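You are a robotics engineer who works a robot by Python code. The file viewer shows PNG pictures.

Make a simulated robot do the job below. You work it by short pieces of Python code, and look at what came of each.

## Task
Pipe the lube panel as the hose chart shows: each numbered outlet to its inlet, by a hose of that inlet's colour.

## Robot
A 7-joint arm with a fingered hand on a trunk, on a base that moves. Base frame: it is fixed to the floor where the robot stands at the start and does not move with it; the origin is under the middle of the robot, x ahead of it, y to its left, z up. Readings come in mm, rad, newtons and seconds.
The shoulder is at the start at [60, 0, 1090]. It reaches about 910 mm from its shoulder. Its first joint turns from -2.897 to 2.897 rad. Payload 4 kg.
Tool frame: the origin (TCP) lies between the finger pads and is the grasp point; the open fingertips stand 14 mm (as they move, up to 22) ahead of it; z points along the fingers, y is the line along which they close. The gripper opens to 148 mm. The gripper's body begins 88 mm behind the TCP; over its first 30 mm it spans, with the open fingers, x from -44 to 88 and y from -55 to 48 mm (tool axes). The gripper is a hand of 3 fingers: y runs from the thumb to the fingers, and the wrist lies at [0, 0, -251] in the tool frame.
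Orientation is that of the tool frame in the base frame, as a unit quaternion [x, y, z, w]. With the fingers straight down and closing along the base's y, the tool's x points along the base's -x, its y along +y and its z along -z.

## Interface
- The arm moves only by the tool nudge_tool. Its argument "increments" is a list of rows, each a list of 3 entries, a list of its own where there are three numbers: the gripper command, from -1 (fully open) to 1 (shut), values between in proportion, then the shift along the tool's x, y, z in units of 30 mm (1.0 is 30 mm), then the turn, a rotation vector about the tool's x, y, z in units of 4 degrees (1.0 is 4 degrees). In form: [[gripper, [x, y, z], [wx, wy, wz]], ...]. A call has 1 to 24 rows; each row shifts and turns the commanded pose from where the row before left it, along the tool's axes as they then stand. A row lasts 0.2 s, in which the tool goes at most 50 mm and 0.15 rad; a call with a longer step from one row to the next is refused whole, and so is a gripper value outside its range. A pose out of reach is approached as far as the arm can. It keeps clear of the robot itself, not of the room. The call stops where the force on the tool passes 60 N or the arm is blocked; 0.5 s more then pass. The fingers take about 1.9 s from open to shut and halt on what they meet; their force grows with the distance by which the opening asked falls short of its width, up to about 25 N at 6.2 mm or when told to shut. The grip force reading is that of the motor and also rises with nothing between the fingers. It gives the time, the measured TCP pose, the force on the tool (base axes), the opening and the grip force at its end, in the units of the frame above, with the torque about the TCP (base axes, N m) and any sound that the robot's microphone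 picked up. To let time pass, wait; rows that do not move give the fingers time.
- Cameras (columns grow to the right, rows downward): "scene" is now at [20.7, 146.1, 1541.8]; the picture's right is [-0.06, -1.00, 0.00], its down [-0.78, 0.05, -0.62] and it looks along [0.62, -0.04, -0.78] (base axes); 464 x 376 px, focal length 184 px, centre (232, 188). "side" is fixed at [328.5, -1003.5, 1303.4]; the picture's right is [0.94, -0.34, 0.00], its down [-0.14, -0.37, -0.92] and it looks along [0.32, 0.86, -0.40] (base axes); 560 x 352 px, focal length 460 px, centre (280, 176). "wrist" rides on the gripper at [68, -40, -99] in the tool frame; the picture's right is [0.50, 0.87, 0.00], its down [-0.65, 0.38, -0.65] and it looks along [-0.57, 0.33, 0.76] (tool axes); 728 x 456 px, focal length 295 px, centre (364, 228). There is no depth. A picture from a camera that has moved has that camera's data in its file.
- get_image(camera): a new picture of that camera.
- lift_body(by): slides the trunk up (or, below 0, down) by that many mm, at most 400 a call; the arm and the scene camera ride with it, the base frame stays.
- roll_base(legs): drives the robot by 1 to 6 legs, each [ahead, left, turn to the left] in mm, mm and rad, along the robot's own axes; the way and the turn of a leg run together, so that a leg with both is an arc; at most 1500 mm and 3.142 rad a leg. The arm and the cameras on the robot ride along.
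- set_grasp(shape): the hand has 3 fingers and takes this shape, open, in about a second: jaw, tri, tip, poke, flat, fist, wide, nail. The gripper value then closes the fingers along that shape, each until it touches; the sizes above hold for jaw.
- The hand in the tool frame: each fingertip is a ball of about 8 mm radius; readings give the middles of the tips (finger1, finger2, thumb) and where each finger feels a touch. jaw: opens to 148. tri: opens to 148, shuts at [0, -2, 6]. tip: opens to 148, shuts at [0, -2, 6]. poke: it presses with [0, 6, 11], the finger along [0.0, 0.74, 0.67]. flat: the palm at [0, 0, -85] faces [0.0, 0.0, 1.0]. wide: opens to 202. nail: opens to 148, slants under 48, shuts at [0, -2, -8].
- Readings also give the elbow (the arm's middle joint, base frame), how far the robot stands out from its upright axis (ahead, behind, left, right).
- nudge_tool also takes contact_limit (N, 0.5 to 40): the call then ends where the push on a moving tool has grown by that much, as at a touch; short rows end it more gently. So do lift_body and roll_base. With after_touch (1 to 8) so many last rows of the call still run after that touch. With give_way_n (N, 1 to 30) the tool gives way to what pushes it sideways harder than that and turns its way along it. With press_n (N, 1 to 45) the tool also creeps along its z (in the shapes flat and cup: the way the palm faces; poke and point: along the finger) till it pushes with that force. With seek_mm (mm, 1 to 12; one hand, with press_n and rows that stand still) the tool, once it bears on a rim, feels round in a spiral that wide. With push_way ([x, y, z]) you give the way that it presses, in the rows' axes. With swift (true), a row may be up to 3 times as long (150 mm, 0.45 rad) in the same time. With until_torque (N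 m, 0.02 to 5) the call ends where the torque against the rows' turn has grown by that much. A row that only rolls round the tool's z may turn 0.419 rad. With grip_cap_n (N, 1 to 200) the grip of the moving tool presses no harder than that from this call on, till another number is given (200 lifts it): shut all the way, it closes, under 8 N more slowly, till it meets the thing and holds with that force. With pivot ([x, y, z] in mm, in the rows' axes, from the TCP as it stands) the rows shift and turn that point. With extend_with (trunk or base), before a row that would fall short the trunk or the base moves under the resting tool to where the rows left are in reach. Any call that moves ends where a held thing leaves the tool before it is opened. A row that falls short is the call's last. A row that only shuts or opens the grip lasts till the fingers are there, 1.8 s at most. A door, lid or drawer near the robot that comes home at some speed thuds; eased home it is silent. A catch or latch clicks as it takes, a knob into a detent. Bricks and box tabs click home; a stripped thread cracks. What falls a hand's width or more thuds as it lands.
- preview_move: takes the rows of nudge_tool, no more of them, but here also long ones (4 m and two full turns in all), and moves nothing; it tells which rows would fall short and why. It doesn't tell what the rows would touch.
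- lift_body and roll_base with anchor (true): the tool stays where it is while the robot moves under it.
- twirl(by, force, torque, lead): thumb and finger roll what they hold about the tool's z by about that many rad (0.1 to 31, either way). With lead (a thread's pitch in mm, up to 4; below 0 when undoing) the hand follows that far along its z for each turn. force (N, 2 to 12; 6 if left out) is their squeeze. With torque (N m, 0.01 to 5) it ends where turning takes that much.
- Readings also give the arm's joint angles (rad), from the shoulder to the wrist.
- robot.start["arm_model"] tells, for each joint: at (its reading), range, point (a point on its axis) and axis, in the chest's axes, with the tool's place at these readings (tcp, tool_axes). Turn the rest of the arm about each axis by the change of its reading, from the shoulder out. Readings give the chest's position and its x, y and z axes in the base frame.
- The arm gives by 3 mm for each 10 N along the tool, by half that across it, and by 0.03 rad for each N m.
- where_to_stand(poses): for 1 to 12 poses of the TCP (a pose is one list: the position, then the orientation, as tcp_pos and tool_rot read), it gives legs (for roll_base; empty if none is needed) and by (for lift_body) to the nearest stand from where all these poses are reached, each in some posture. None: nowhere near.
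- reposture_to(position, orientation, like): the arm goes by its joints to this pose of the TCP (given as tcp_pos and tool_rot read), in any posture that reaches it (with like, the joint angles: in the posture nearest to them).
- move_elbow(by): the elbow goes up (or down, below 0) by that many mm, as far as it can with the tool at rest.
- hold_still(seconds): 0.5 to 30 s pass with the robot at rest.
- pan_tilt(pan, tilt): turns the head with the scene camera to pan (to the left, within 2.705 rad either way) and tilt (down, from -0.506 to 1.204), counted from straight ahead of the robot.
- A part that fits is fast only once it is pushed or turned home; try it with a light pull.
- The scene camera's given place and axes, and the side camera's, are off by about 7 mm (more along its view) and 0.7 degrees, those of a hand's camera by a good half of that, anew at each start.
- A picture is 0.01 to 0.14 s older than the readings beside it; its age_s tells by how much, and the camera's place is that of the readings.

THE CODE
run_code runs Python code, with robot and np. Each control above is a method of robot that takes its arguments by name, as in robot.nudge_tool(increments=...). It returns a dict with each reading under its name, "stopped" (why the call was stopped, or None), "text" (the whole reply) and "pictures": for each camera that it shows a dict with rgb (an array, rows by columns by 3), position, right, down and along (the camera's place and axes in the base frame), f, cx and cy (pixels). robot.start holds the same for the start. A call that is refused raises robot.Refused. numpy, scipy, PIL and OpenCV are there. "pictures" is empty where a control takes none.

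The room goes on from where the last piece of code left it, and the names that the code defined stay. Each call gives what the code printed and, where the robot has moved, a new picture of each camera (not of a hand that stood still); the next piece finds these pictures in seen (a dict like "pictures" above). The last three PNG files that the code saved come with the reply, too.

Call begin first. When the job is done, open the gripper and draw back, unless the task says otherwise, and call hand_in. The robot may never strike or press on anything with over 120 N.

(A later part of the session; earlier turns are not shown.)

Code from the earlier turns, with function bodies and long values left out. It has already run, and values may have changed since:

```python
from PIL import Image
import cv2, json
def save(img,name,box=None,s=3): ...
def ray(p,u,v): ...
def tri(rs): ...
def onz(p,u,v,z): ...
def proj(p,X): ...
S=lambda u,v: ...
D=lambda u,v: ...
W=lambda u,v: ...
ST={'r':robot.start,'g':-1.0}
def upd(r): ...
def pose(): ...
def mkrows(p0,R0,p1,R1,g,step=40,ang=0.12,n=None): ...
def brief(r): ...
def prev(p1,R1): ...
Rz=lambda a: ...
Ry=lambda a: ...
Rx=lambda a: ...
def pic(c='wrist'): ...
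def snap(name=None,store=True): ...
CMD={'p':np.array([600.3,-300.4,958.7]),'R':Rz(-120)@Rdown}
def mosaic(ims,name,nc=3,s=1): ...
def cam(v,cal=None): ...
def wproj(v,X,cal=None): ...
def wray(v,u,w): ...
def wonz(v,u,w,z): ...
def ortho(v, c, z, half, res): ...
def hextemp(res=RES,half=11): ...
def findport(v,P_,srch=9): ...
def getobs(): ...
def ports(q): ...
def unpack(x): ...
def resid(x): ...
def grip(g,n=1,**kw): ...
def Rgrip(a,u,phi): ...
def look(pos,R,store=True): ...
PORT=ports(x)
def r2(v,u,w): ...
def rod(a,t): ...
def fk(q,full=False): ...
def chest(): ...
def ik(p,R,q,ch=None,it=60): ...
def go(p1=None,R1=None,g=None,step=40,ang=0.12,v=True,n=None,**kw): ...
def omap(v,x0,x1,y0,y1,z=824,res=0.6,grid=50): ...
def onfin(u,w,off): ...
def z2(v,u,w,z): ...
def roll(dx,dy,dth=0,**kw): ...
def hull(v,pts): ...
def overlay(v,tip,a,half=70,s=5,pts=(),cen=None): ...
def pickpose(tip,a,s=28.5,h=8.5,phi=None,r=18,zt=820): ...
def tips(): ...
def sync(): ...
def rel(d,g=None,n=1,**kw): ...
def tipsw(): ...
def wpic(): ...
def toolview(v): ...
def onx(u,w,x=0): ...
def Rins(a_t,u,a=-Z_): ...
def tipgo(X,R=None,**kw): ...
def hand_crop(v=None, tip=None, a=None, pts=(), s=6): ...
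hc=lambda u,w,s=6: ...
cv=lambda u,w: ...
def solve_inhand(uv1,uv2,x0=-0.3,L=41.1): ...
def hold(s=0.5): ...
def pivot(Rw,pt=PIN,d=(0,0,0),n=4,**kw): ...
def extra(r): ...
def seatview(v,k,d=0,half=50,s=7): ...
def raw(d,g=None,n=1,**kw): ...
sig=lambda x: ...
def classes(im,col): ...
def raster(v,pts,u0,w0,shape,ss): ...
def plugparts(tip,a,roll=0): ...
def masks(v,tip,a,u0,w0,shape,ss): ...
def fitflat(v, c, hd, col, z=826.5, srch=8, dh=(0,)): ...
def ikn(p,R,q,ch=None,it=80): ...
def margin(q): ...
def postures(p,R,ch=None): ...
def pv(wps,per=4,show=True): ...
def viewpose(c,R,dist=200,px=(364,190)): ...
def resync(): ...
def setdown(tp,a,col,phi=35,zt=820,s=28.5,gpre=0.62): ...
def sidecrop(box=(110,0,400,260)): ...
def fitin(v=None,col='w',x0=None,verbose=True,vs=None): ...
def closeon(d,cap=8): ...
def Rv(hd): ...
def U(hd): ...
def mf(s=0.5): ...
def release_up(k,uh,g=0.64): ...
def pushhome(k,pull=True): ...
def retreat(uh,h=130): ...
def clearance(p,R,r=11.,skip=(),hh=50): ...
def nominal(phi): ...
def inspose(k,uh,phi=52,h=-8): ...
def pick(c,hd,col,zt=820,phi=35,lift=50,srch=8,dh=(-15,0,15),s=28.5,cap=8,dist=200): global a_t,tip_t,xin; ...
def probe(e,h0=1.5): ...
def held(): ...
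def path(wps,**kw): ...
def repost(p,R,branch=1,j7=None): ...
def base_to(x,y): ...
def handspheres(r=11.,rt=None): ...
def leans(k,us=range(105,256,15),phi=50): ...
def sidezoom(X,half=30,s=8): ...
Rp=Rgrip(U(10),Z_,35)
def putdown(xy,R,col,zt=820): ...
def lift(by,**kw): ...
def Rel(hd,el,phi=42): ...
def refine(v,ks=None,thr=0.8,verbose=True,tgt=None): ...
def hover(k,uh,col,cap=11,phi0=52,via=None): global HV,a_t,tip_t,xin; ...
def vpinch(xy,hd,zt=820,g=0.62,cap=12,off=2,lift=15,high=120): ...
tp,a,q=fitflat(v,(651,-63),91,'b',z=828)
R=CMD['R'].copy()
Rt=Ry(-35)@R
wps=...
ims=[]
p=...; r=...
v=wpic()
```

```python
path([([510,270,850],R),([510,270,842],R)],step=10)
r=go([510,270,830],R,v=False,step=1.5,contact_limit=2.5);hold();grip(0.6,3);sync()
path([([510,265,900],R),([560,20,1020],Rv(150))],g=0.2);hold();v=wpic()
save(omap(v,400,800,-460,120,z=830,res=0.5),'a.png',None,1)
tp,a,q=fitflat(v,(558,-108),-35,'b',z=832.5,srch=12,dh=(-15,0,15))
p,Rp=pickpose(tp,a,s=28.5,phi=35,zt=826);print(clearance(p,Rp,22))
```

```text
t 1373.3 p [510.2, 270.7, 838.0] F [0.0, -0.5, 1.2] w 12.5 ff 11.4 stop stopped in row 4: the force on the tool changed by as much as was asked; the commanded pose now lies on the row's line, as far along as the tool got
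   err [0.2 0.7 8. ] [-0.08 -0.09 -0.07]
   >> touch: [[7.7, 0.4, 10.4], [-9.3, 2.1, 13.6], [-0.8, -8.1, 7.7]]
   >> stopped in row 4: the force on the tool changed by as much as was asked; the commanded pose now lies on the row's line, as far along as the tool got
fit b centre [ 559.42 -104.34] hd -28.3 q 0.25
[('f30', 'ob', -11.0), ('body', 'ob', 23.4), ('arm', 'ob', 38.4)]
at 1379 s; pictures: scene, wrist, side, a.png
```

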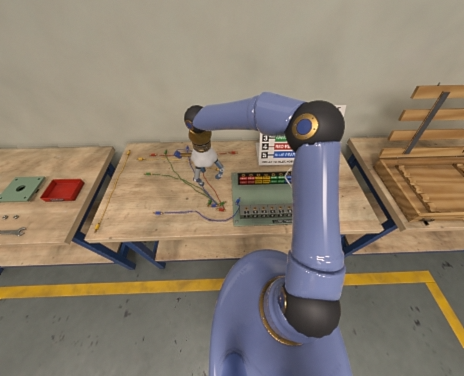

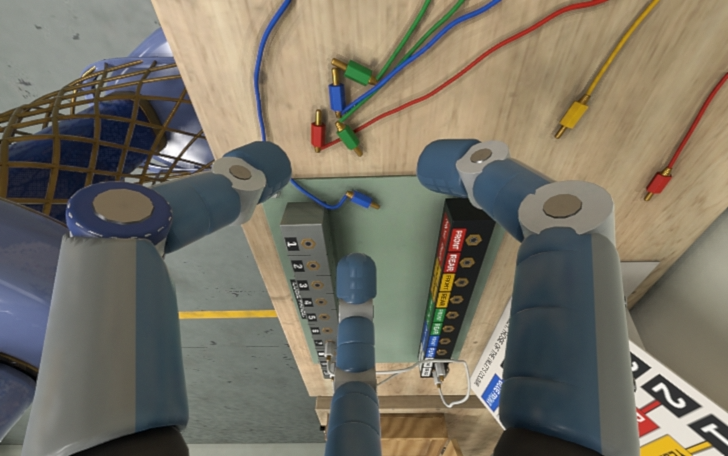

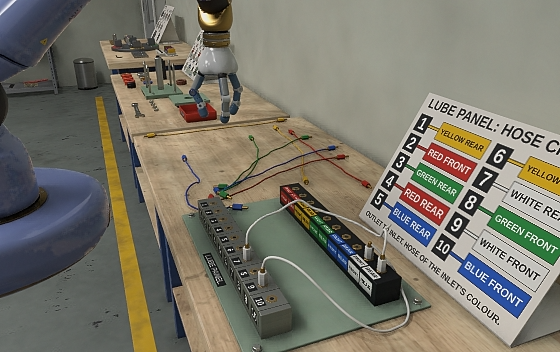

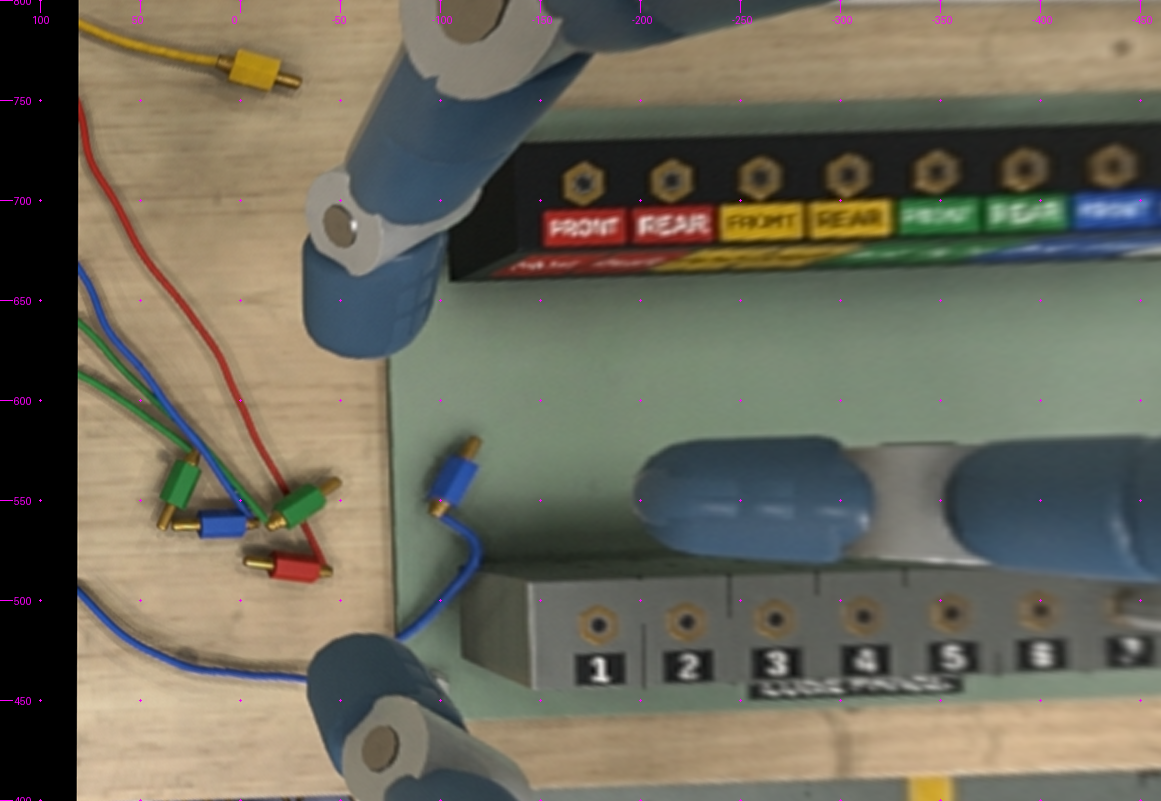

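```python
def vplug(c,hd,col,zt=820,side=-90,g=0.62,cap=12,lift=15,srch=8):
    # vertical three-finger grip across a lying plug
    R=Rv(hd+side);p=np.array([c[0],c[1],0.])-U(hd+side)*3
    print('clear',clearance(p+[0,0,zt+14],R,22))
    path([(p+[0,0,zt+140],R)],g=0.3);path([(p+[0,0,zt+40],R)],step=20,g=g);resync();v0=wpic()
    tp,a,q=fitflat(v0,c,hd,col,z=zt+6.5,srch=srch,dh=(-15,0,15));im0=cv2.resize(overlay(v0,tp,a,half=60,s=3),(500,500))
    if q<0.2: save(im0,'a.png',None,1);raise RuntimeError('poor fit')
    hd=np.degrees(np.arctan2(a[1],a[0]));R=Rv(hd+side);p=(tp-24.15*a)*[1,1,0]-U(hd+side)*3
    path([(p+[0,0,zt+22],R)],step=10)
    r=go(p+[0,0,zt+8],R,v=False,step=1.5,contact_limit=3);hold();print('down',tipsw()[:,2]);sync()
    if tipsw()[:,2].min()>zt+11: save(im0,'a.png',None,1);raise RuntimeError('not down')
    raw([0,0,0.6]);grip(1,7,grip_cap_n=cap);tips();raw([0,0,lift],n=3);hold();tips();v1=wpic()
    return [im0,np.array(Image.fromarray(v1['rgb']).crop((260,110,460,310)).resize((500,500),Image.BICUBIC))]
def vdrop(xy,R=None,zt=820,up=70):
    R=CMD['R'] if R is None else R
    path([([xy[0],xy[1],zt+26],R)],step=10)
    for i in range(3):
        r=go([xy[0],xy[1],zt+10],R,v=False,step=1.5,contact_limit=2.5)
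        if not(r['stopped'] and 'held thing' in r['stopped']):break
    hold();grip(0.6,3);hold();sync();go(CMD['p']+[0,0,up],v=False,step=20)
_brief=brief
ims=vplug((559.4,-104.3),-28,'b',zt=826);mosaic(ims,'a.png',2)
```

```text
clear [('f270', 'ob', 14.2), ('f30', 'ob', 39.1), ('f150', 'ib', 39.8)]
fit b centre [ 560.26 -103.98] hd -29.1 q 0.53
t 1386.4 p [563.2, -102.0, 841.7] F [-0.4, -0.5, 0.9] w 28.8 ff 0.1 stop stopped in row 8: the force on the tool changed by as much as was asked; the commanded pose now lies on the row's line, as far along as the tool got
   err [ 1.48 -0.64  7.7 ] [-0.22  0.06 -0.08]
   >> touch: [[16.8, 12.5, 14.1], [-17.2, 11.2, 14.7], -]
   >> stopped in row 8: the force on the tool changed by as much as was asked; the commanded pose now lies on the row's line, as far along as the tool got
down [835.47 836.13 835.39]
w 16.2 ff 5.1 tips [[13.8, 7.4, 6.0], [-12.0, 7.0, 5.0], [-0.5, -15.7, 5.7]] touch [[8.9, 3.4, 8.0], [-10.9, 1.9, 7.9], [0.0, -11.3, 8.9]] F [0.0, 0.56, 1.26]
w 13.9 ff 9.2 tips [[9.7, 5.8, 4.5], [-10.1, 7.5, 4.6], [-0.1, -12.8, 5.7]] touch [[8.3, 1.7, 10.3], [-10.9, 2.5, 13.0], [-1.1, -8.5, 7.6]] F [0.07, -0.33, -0.12]
at 1391 s; pictures: scene, wrist, side, a.png
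```

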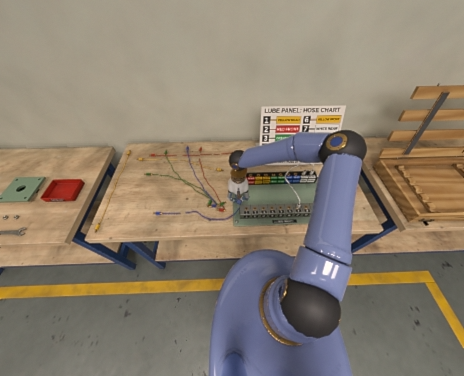

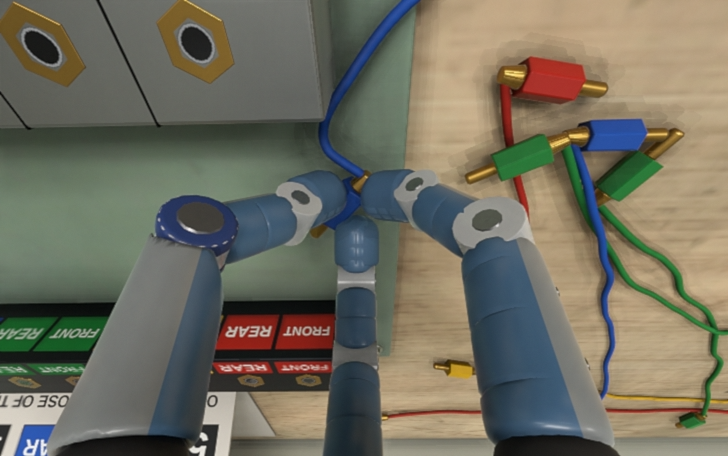

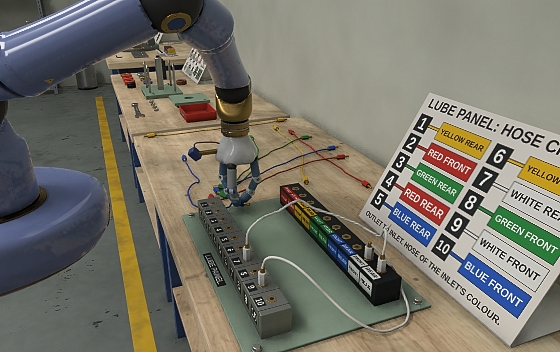

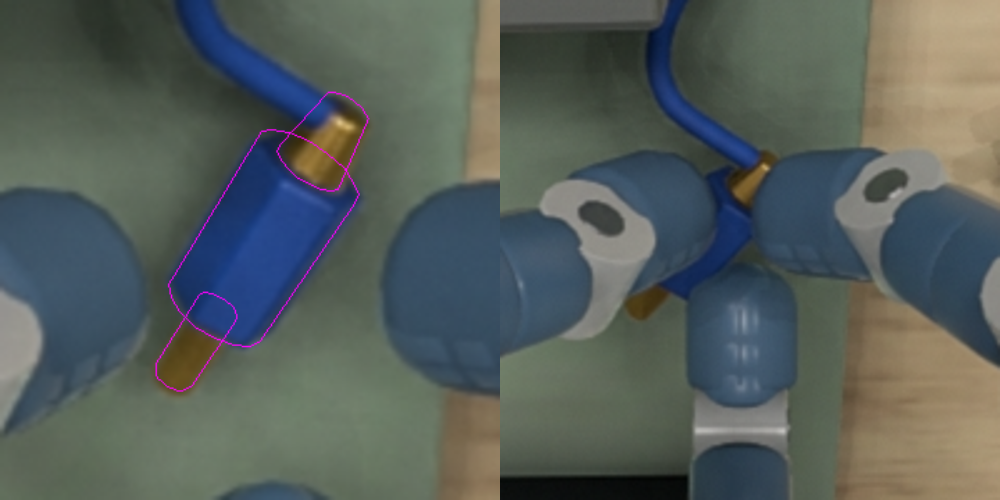

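```python
path([([590,-120,880],Rv(210)),([597,-170,870],Rv(180))],step=12)
vdrop((597,-175),zt=826,up=130);hold();v=wpic()
tp,a,q=fitflat(v,(594,-175),-90,'b',z=832.5,srch=12,dh=(-15,0,15))
p,Rp=pickpose(tp,a,s=28.5,phi=35,zt=826);print(clearance(p,Rp,22))
save(omap(v,400,800,-460,0,z=830,res=0.5),'a.png',None,1)
leans(4,range(180,271,15))
```

```text
t 1396.2 p [597.1, -174.5, 844.0] F [0.4, 0.2, 1.2] w 13.7 ff 12.8 stop stopped in row 6: the force on the tool changed by as much as was asked; the commanded pose now lies on the row's line, as far along as the tool got
   err [0.1 0.5 8. ] [ 0.24 -0.08  0.32]
   >> touch: [[7.8, 1.2, 11.0], [-10.6, 1.0, 12.7], [-0.6, -9.8, 7.4]]
   >> stopped in row 6: the force on the tool changed by as much as was asked; the commanded pose now lies on the row's line, as far along as the tool got
fit b centre [ 590.03 -178.31] hd -93.5 q 0.38
[('f150', 'ib', 12.8), ('f30', 'ob', 25.8), ('body', 'ib', 33.1)]
180 held ('f30', 'ob', 12.8) open ('f30', 'ob', 18.3) tripod ('f30', 'ob', 13.0)
195 held ('f30', 'ob', 12.8) open ('f30', 'ob', 18.3) tripod ('f30', 'ob', 13.0)
210 held ('f30', 'ob', 12.8) open ('f30', 'ob', 18.3) tripod ('f30', 'ob', 13.0)
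225 held ('f30', 'ob', 12.8) open ('f30', 'ob', 18.3) tripod ('f30', 'ob', 13.0)
240 held ('f30', 'ob', 12.8) open ('f30', 'ob', 18.3) tripod ('f30', 'ob', 13.0)
255 held ('f270', 6, 3.7) open ('f270', 6, 3.5) tripod ('f30', 'ob', 13.0)
270 held ('f270', 6, -11.2) open ('f270', 6, -11.2) tripod ('f30', 'ob', 13.0)
at 1401 s; pictures: scene, wrist, side, a.png
```

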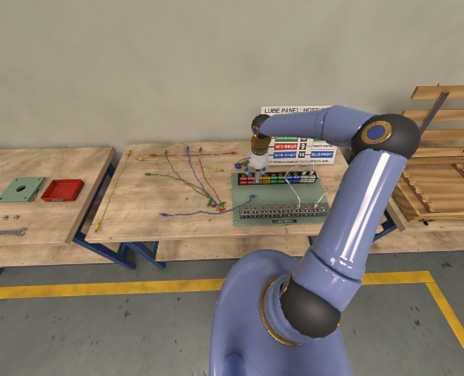

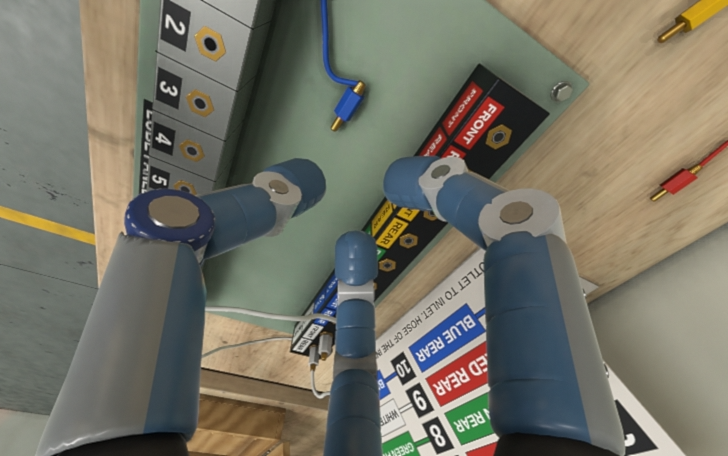

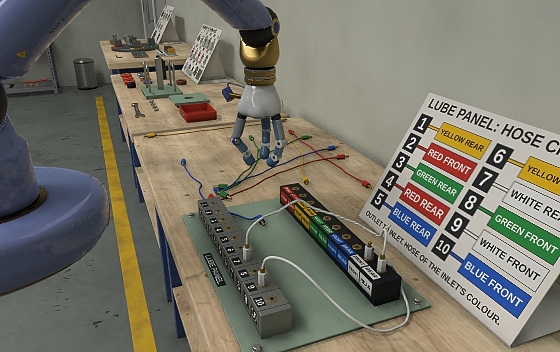

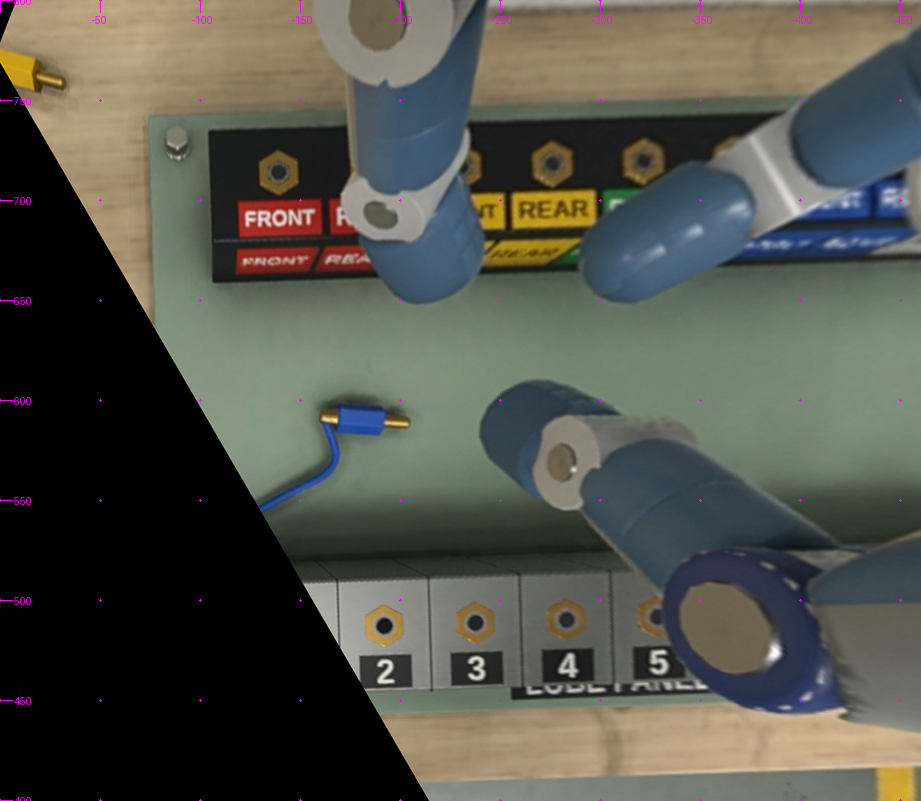

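```python
for c,h in [((625,-130),-30),((625,-110),-20),((620,-120),-25),((630,-120),-15),((625,-150),-35)]:
    a=U(h);tp=np.array([c[0],c[1],832.5])+24.15*a;p,Rp=pickpose(tp,a,s=28.5,phi=35,zt=826);print(c,h,clearance(p,Rp,22),[np.round(q,2) for q in postures(p,Rp)][:2])
```

```text
(625, -130) -30 [('body', 'ob', 10.3), ('f270', 'ib', 16.0), ('f30', 'ob', 16.4)] [array([-0.99,  1.06, -0.46,  2.03, -1.87,  0.55,  0.03]), array([-1.44,  1.45, -1.  ,  2.03, -0.52, -0.08, -0.94])]
(625, -110) -20 [('body', 'ob', 10.0), ('f270', 'ib', 14.3), ('f30', 'ob', 16.1)] [array([-0.87,  1.  , -0.32,  2.1 , -2.18,  0.7 ,  0.12]), array([-1.44,  1.42, -0.97,  2.1 ,  0.02, -0.26, -1.58])]
(620, -120) -25 [('body', 'ob', 8.2), ('f30', 'ob', 11.0), ('f270', 'ib', 20.1)] [array([-0.95,  1.03, -0.4 ,  2.08, -2.04,  0.62,  0.12]), array([-1.46,  1.43, -0.98,  2.08, -0.06, -0.17, -1.44])]
(630, -120) -15 [('body', 'ob', 1.1), ('f270', 'ib', 9.3), ('arm', 'ob', 13.2)] [array([-0.69,  0.97, -0.19,  2.15, -2.37,  0.82,  0.11]), array([ 0.25,  1.26,  0.81,  2.15,  0.63, -1.44,  2.49])]
(625, -150) -35 [('body', 'ob', 7.0), ('f30', 'ob', 17.2), ('f270', 'ib', 17.2)] [array([-0.96,  1.06, -0.46,  2.01, -1.75,  0.55, -0.05]), array([-1.38,  1.42, -0.97,  2.01, -0.75, -0.01, -0.7 ])]
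at 1401 s; pictures: none, as the robot has not moved
```

```python
R=Rv(150);path([([600,-215,990],R)],g=0.2);path([([600,-215,872],R)],step=15);ims=[sidecrop((170,120,460,340))]
for y in (-330,-420,-490):
    r=go([600,y,872],R,v=False,step=8,contact_limit=3);print(y,mf(0.5),r['stopped']);ims.append(sidecrop((170,120,460,340)))
    if r['stopped']:break
go([600,-460,880],R,v=False,step=10);go([600,-440,1000],R,v=False,step=15);hold();ims.append(sidecrop((170,120,460,340)))
path([([600,-260,1040],R)]);hold();v=wpic();ims.append(sidecrop((170,120,460,340)))
mosaic(ims,'a.png',3,2)
```

```text
-330 [ 0.03 -0.14  0.02] None
-420 [-1.08  1.75 -0.62] None
-490 [-0.27 -0.18  0.1 ] None
t 1421.9 p [598.0, -437.8, 995.1] F [-0.6, 4.6, -13.5] w 57.9 ff 0.1 stop None
   err [-2.   2.2 -4.9] [ 0.54  0.44 -0.1 ]
t 1423.9 p [601.4, -261.9, 1044.9] F [0.5, -0.7, -0.1] w 58.4 ff 0.0 stop None
   err [ 1.4 -1.9  4.9] [-0.55 -0.19 -0.16]
at 1425 s; pictures: scene, wrist, side, a.png
```

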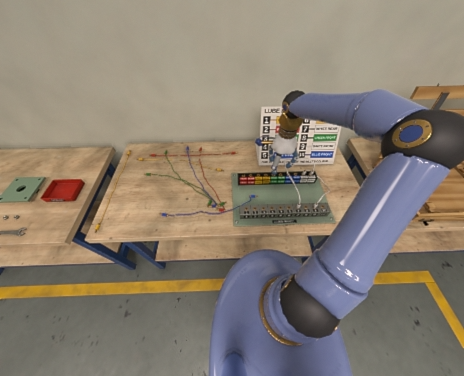

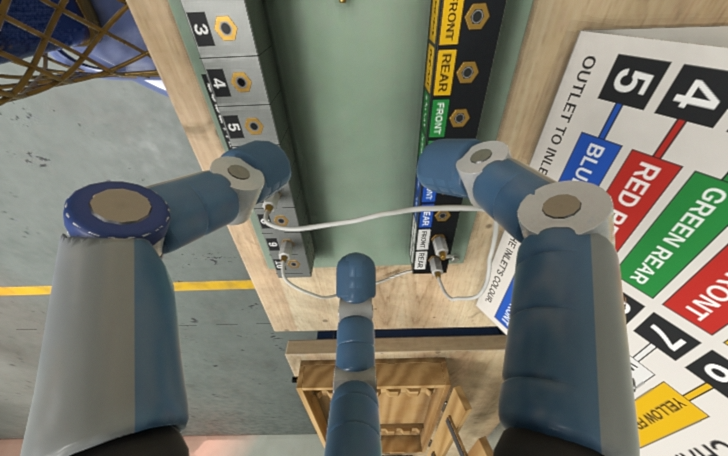

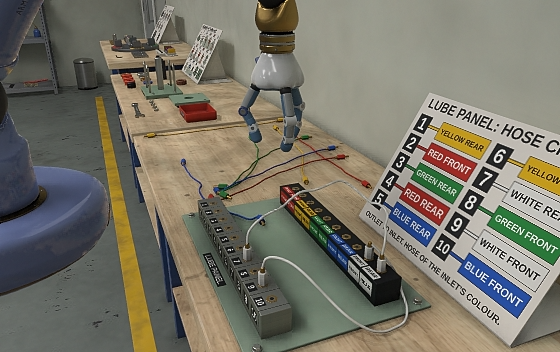

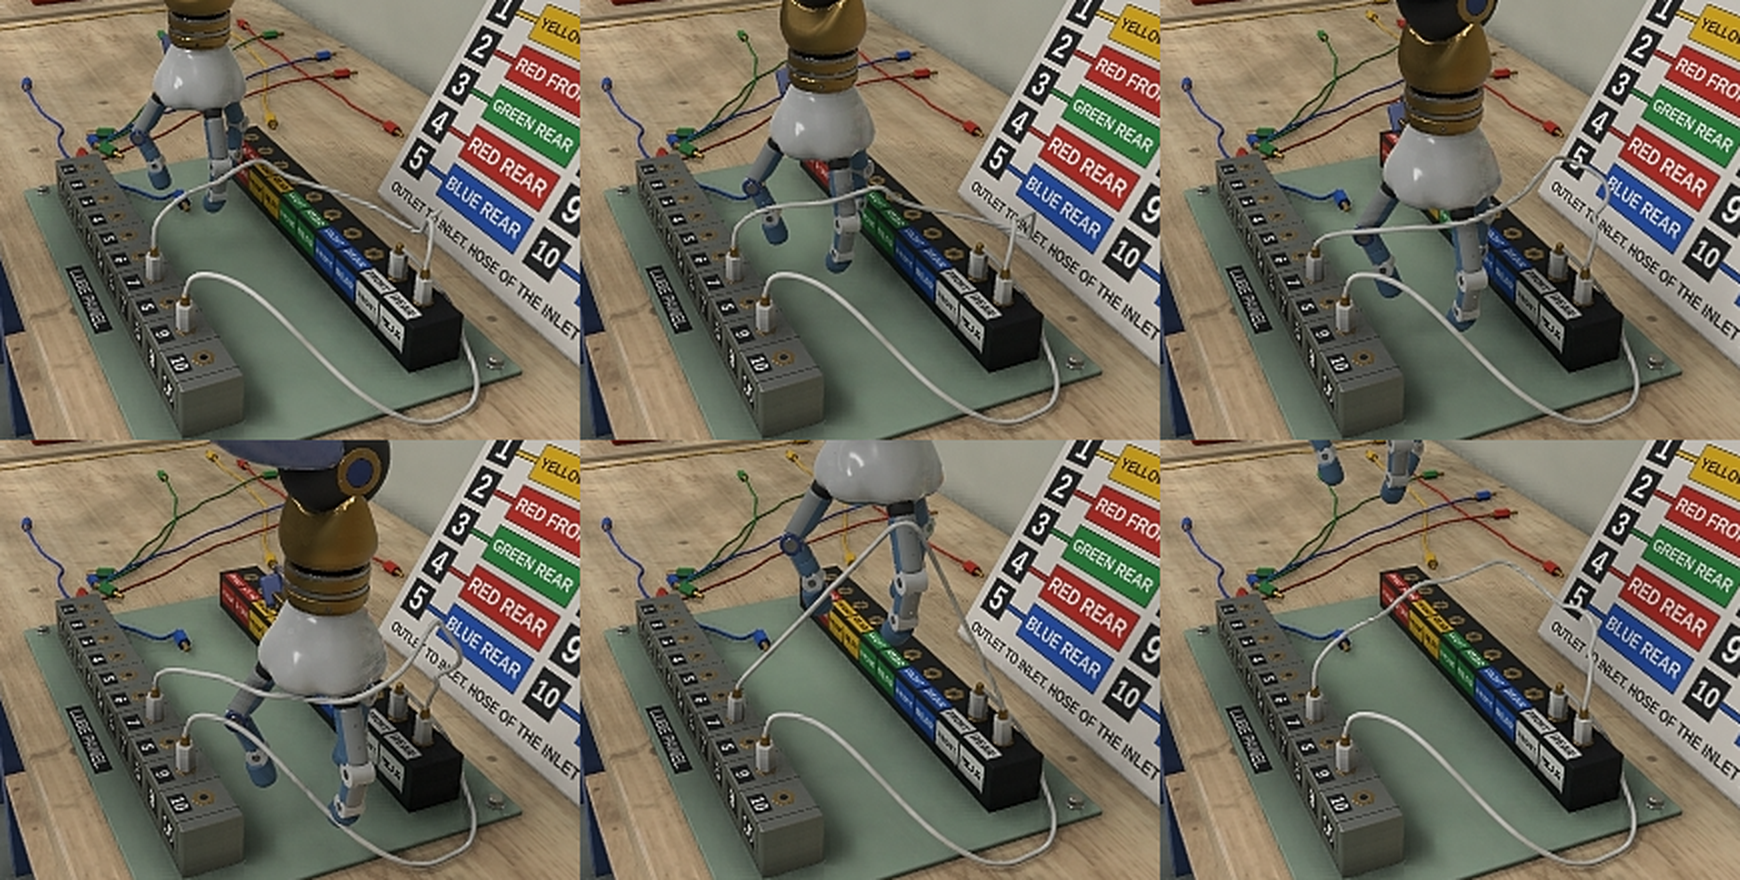

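```python
Va=v
path([([560,-300,1060],Rv(180))],g=-0.6);hold();Vb=refine(wpic());sp=pic('side')
ims=[seatview(Vb,k,0,half=25,s=8) for k in (6,19,8,18)]+[cv2.resize(sidezoom(PORT[k]+[0,0,12],half=20,s=10),(400,400)) for k in (6,19,8,18)]
mosaic([cv2.resize(i,(400,400)) for i in ims],'a.png',4)
Image.fromarray(Vb['rgb']).resize((1456,912),Image.BICUBIC).save('b.png')
```

```text
refine [(4, 0.99)] [-0.23  0.24 -0.03] res 0.01
at 1427 s; pictures: scene, wrist, side, a.png, b.png
```

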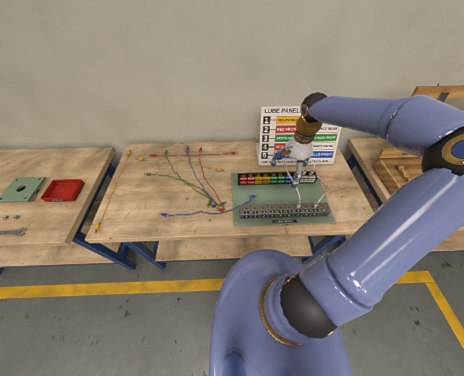

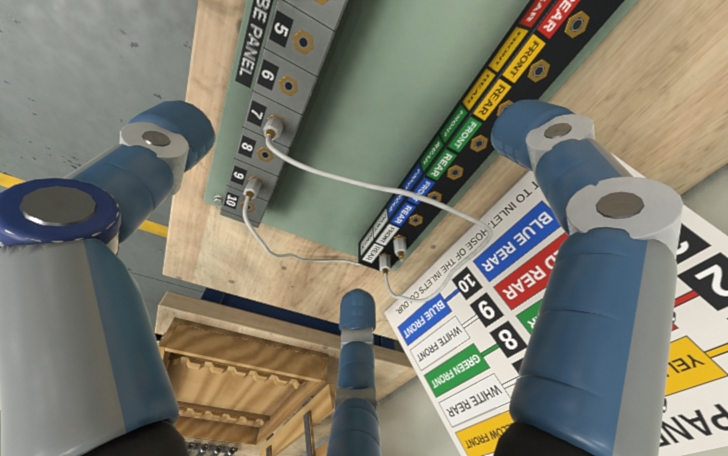

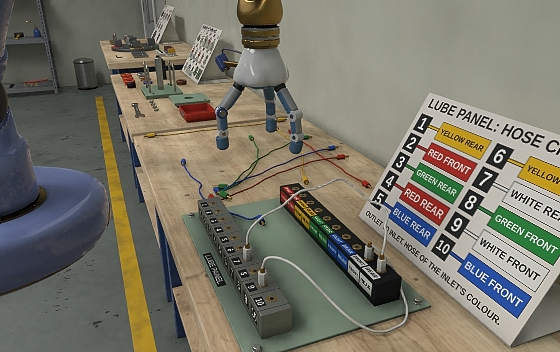

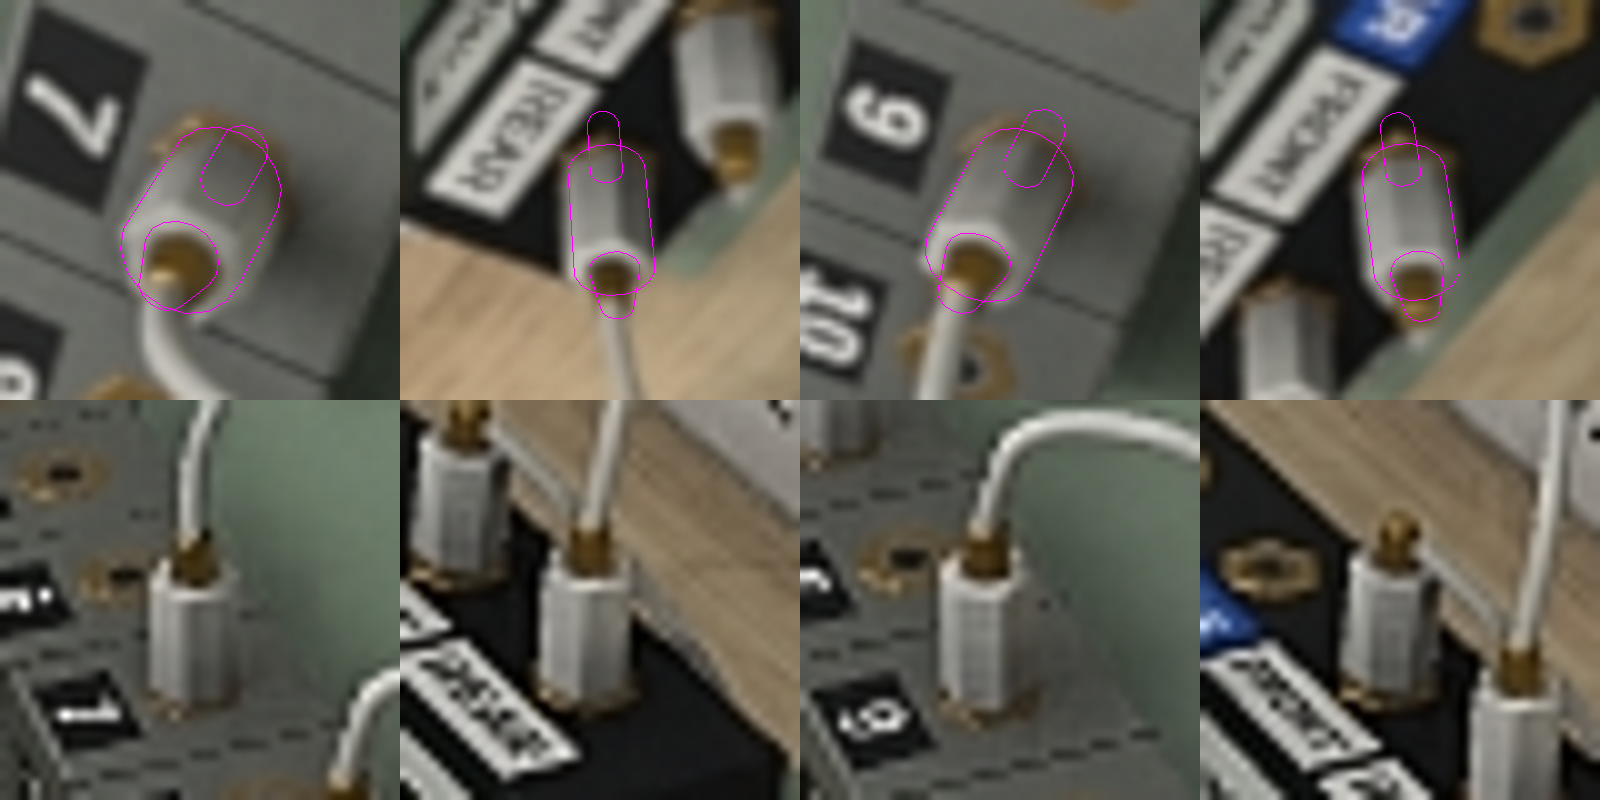

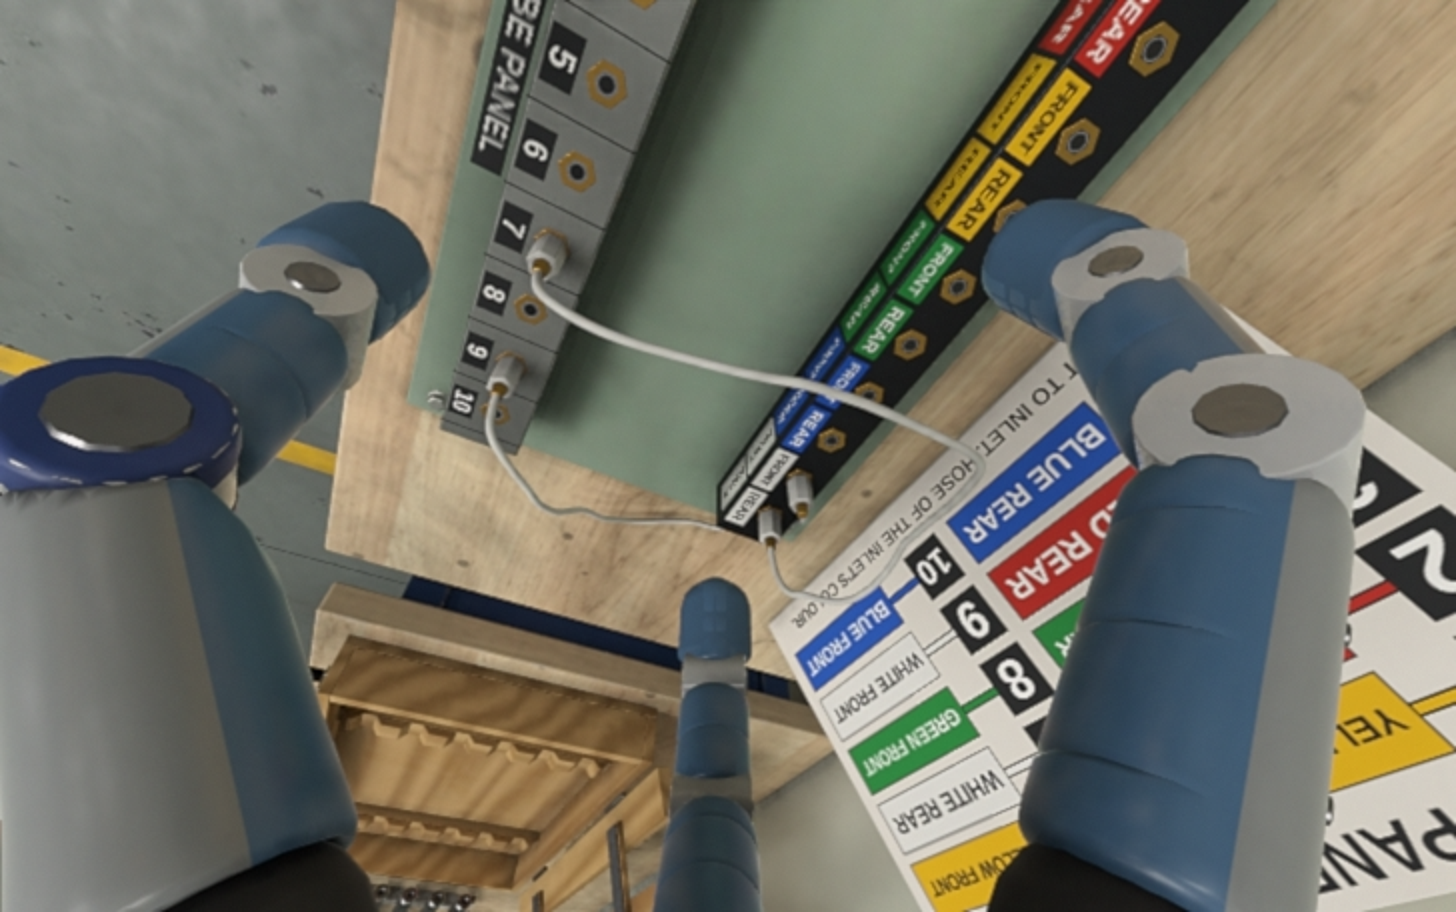

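```python
path([([520,120,1030],Rv(150)),([500,200,1000],Rv(100))],g=0.0);hold();v=wpic()
save(omap(v,380,700,-50,400,z=824,res=0.5),'a.png',None,1)
print(ST['r']['joint angles'])
```

```text
[-0.487, 0.89, 0.682, 1.227, -0.55, 1.213, 2.569]
at 1432 s; pictures: scene, wrist, side, a.png
```

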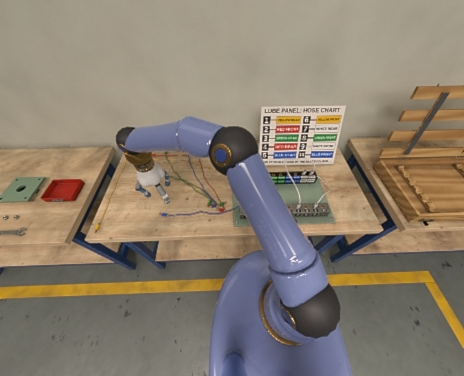

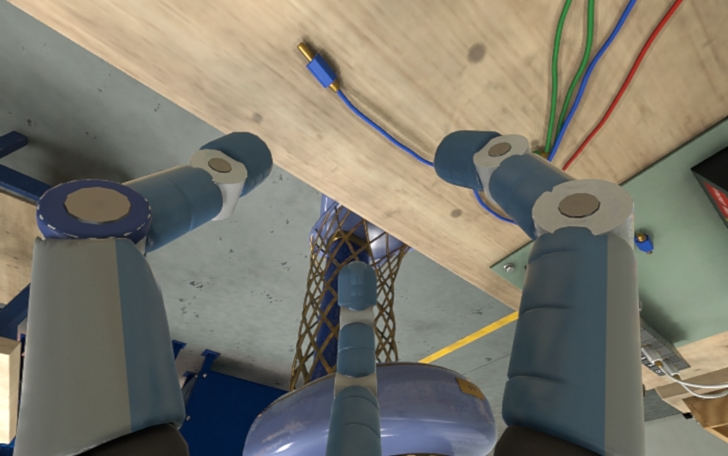

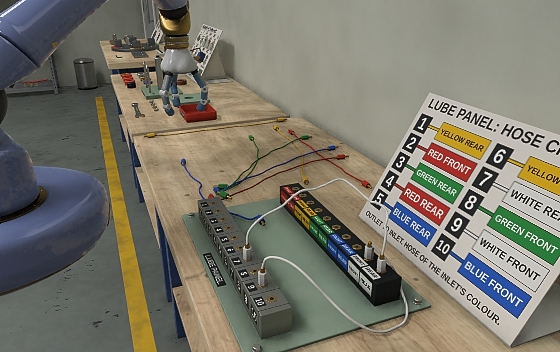

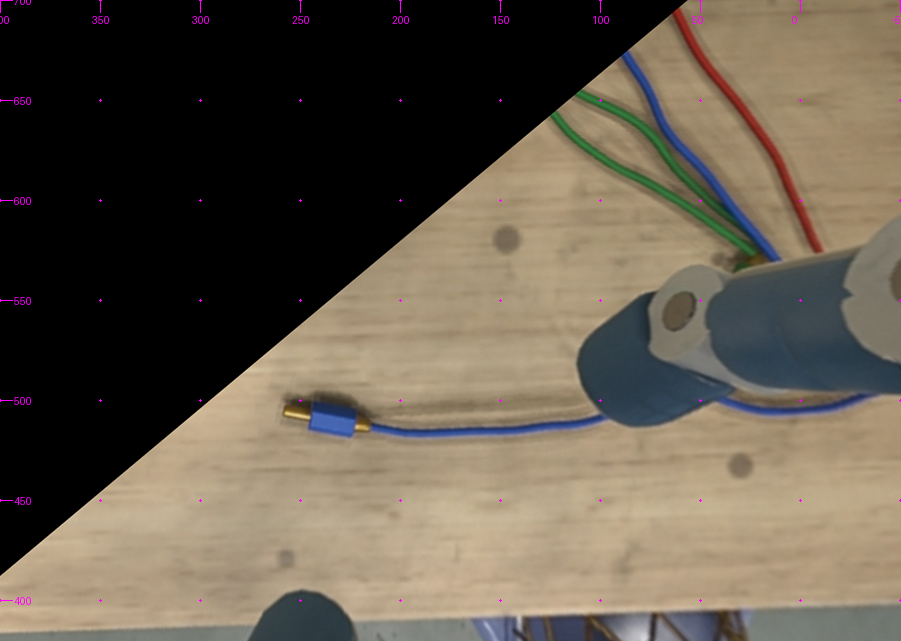

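```python
path([([500,150,1030],Rv(120))]);roll(0,170,anchor=True)
tp=np.array([491,233,826.5])+24.15*U(80);p,Rp=pickpose(tp,U(80),s=28.5,phi=35,zt=820)
print([np.round(q,2) for q in postures(p,Rp)][:3])
pi,Ri=inspose(4,205,48,26);print([np.round(q,2) for q in postures(pi,Ri)][:3])
def Rcar(hd,el,phi=42): return Rel(hd,el,phi)
wps=[([495,230,1020],Rv(80)),(p+[0,0,100],Rp),(p,Rp),([490,200,940],Rel(110,-40)),([480,-20,990],Rel(170,-75)),(pi+[0,60,50],Ri),(pi,Ri)]
r=pv(wps,per=3)
```

```text
rolled [68.0, -61.0, 0.001] [66.1, -62.2, 1145.5] None []
[array([ 0.16,  1.05,  0.45,  2.15,  1.96,  0.6 , -0.2 ]), array([ 0.66,  1.48,  0.98,  2.15,  0.31, -0.14,  1.08]), array([ 0.56,  1.35,  0.87,  2.15, -0.69, -0.18,  2.16])]
[array([ 1.71,  0.89,  0.83,  2.16,  0.72,  0.34, -2.24]), array([ 1.86,  1.06,  1.04,  2.16, -0.05,  0.27, -1.55]), array([ 0.96,  0.66, -0.05,  2.16, -1.71, -0.87,  0.42])]
PV: would fall short: row 16, 17, 18, 19, 20, 21 (row 16: joint 4 at its end (1 is at the shoulder); short by 70.0 mm and 0.227 rad; another posture of the arm reaches the last pose; with extend_with the robot looks for a place from which the rows are in reach)
fingertips at the last pose, as now bent (base frame): [[494.0, -252.0, 937.0], [528.0, -322.0, 937.0], [470.0, -307.0, 887.0]]
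at 1437 s; pictures: scene, wrist, side
```

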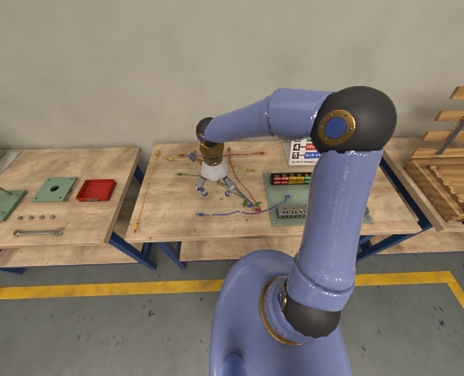

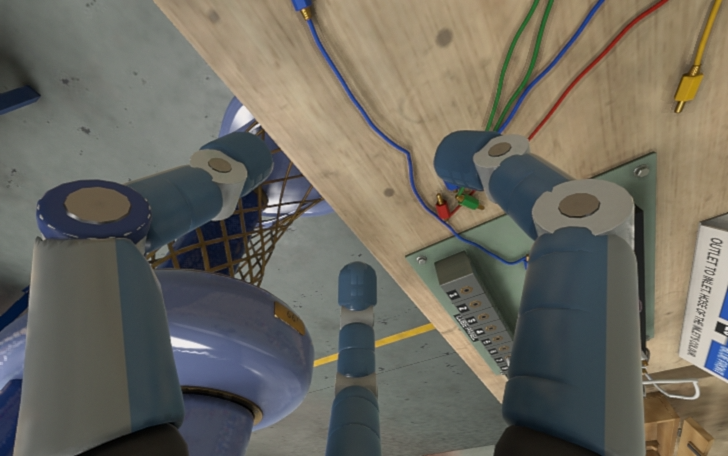

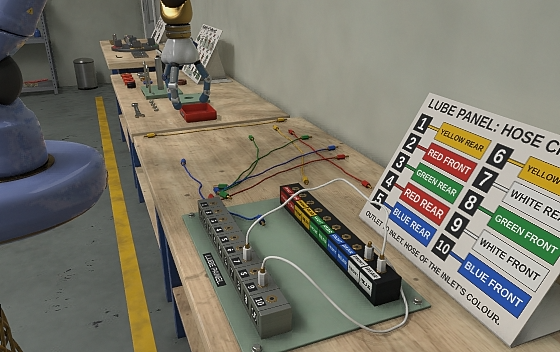

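```python
roll(-110,0,anchor=True)
print([np.round(q,2) for q in postures(p,Rp)][:3])
print([np.round(q,2) for q in postures(pi,Ri)][:3])
wps=[([495,230,1020],Rv(80)),(p+[0,0,100],Rp),(p,Rp),([490,200,940],Rel(110,-40)),([510,-20,990],Rel(170,-75)),(pi+[0,60,50],Ri),(pi,Ri),(PORT[4]+[0,0,30],Rv(200))]
r=pv(wps,per=3)
```

```text
rolled [-43.6, -61.0, -0.001] [-41.9, -60.8, 1145.0] None []
[array([0.12, 1.11, 0.39, 1.77, 1.49, 0.59, 0.37]), array([0.5 , 1.39, 0.91, 1.77, 0.41, 0.18, 1.11]), array([ 0.41,  1.29,  0.78,  1.77, -2.19, -0.26, -2.48])]
[array([ 1.33,  0.91,  0.68,  1.9 ,  0.89,  0.38, -2.18]), array([ 1.5 ,  1.05,  0.92,  1.91,  0.23,  0.27, -1.63]), array([ 0.77,  0.76, -0.04,  1.91, -1.68, -0.81,  0.65])]
PV: every row is in reach
fingertips at the last pose, as now bent (base frame): [[510.0, -248.0, 895.0], [537.0, -320.0, 895.0], [460.0, -307.0, 895.0]]
at 1440 s; pictures: scene, wrist, side
```

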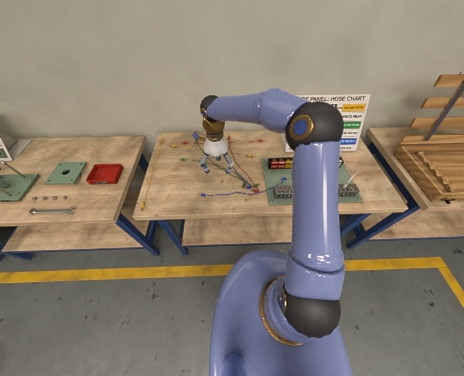

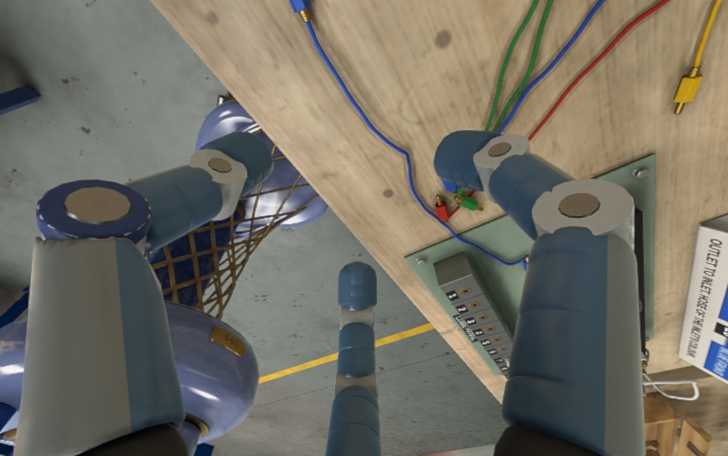

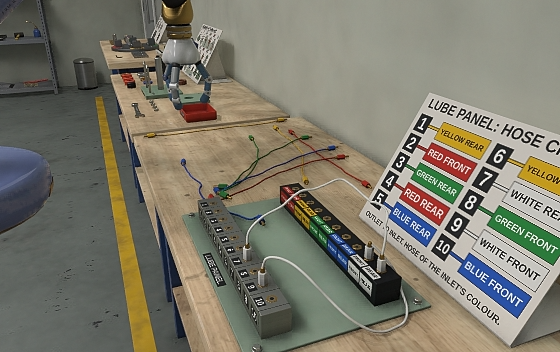

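```python
path([([495,230,1020],Rv(80))])
pick((491,233),80,'b',zt=820,srch=8,cap=8)
path([([490,200,940],Rel(110,-40)),([510,-20,990],Rel(170,-75))],step=25,ang=0.1)
e,ims=hover(4,205,'b',cap=10,phi0=48,via=[(0,60,76)])
mosaic(ims,'b.png',2,1.5)
```

```text
fit b centre [491.44 234.47] hd 79.8 q 0.39
fit b centre [491.82 236.86] hd 79.4 q 0.34
t 1450.7 p [489.9, 230.8, 840.3] F [0.4, 0.3, 2.6] w 27.2 ff 0.1 stop stopped in row 7: the force on the tool changed by as much as was asked; the commanded pose now lies on the row's line, as far along as the tool got
   err [-0.81  0.37  4.99] [0.14 0.05 0.18]
   >> touch: [[22.3, 17.1, 11.3], [-22.4, 16.4, 11.2], -]
   >> stopped in row 7: the force on the tool changed by as much as was asked; the commanded pose now lies on the row's line, as far along as the tool got
w 27.8 ff 0.0 tips [[19.0, 11.6, 6.5], [-18.8, 10.1, 6.0], [0.5, -21.9, 6.4]] touch [[21.9, 18.6, 11.4], [-22.1, 18.4, 10.5], None] F [-0.02, 0.41, 3.28]
finger z [827.36 828.89]
dz -0.13179619880793325
fit b centre [492.13 235.52] hd 79.5 q 0.52
correction [1.38 0.69 0.  ] along/lat 0.9264213624184755 -1.2367628719520647 dh -0.49890066726596854
w 15.1 ff 7.5 tips [[13.3, 2.6, 3.9], [-12.5, 2.8, 4.1], [0.1, -8.8, 2.8]] touch [[8.1, 5.8, 6.8], [-6.3, 5.3, 6.6], [-0.2, -3.4, 7.2]] F [-0.03, -0.2, 2.0]
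   z [830.72 830.47 840.72]
w 14.9 ff 7.8 tips [[10.6, 2.5, 4.4], [-11.2, 3.2, 3.0], [0.0, -8.5, 2.1]] touch [[6.3, 5.1, 6.3], [-5.2, 4.8, 8.0], None] F [0.21, -0.02, -0.05]
inhand mid [-0.48  6.56  7.38] phi 37.8 yaw 1.2 tip [ 0.09 -9.97 28.71] score 41
inhand mid [-0.46  6.99  9.43] phi 63.1 yaw 1.5 tip [  0.23 -17.09  21.63] score 27
clear [('f270', 'ob', -7.5), ('f30', 'ob', 11.4), ('f150', 'ob', 11.9)]
refine [(3, 0.95), (4, 0.88)] [-0.01 -0.03  0.91] res 0.08
inhand mid [-0.46  6.54  9.57] phi 63.2 yaw 1.8 tip [  0.4  -17.56  21.71] score 34
  tip-port [-1.06  0.04  9.86] axis [-0.    0.01 -1.  ]
w 15.1 ff 10.0 tips [[9.9, 2.7, 2.3], [-9.7, 3.5, 3.4], [0.0, -8.5, 2.1]] touch [[6.5, 5.0, 9.2], [-6.0, 4.1, 8.7], [0.2, -4.4, 6.7]] F [-0.19, 0.17, 0.0]
at 1493 s; pictures: scene, wrist, side, a.png, b.png
```

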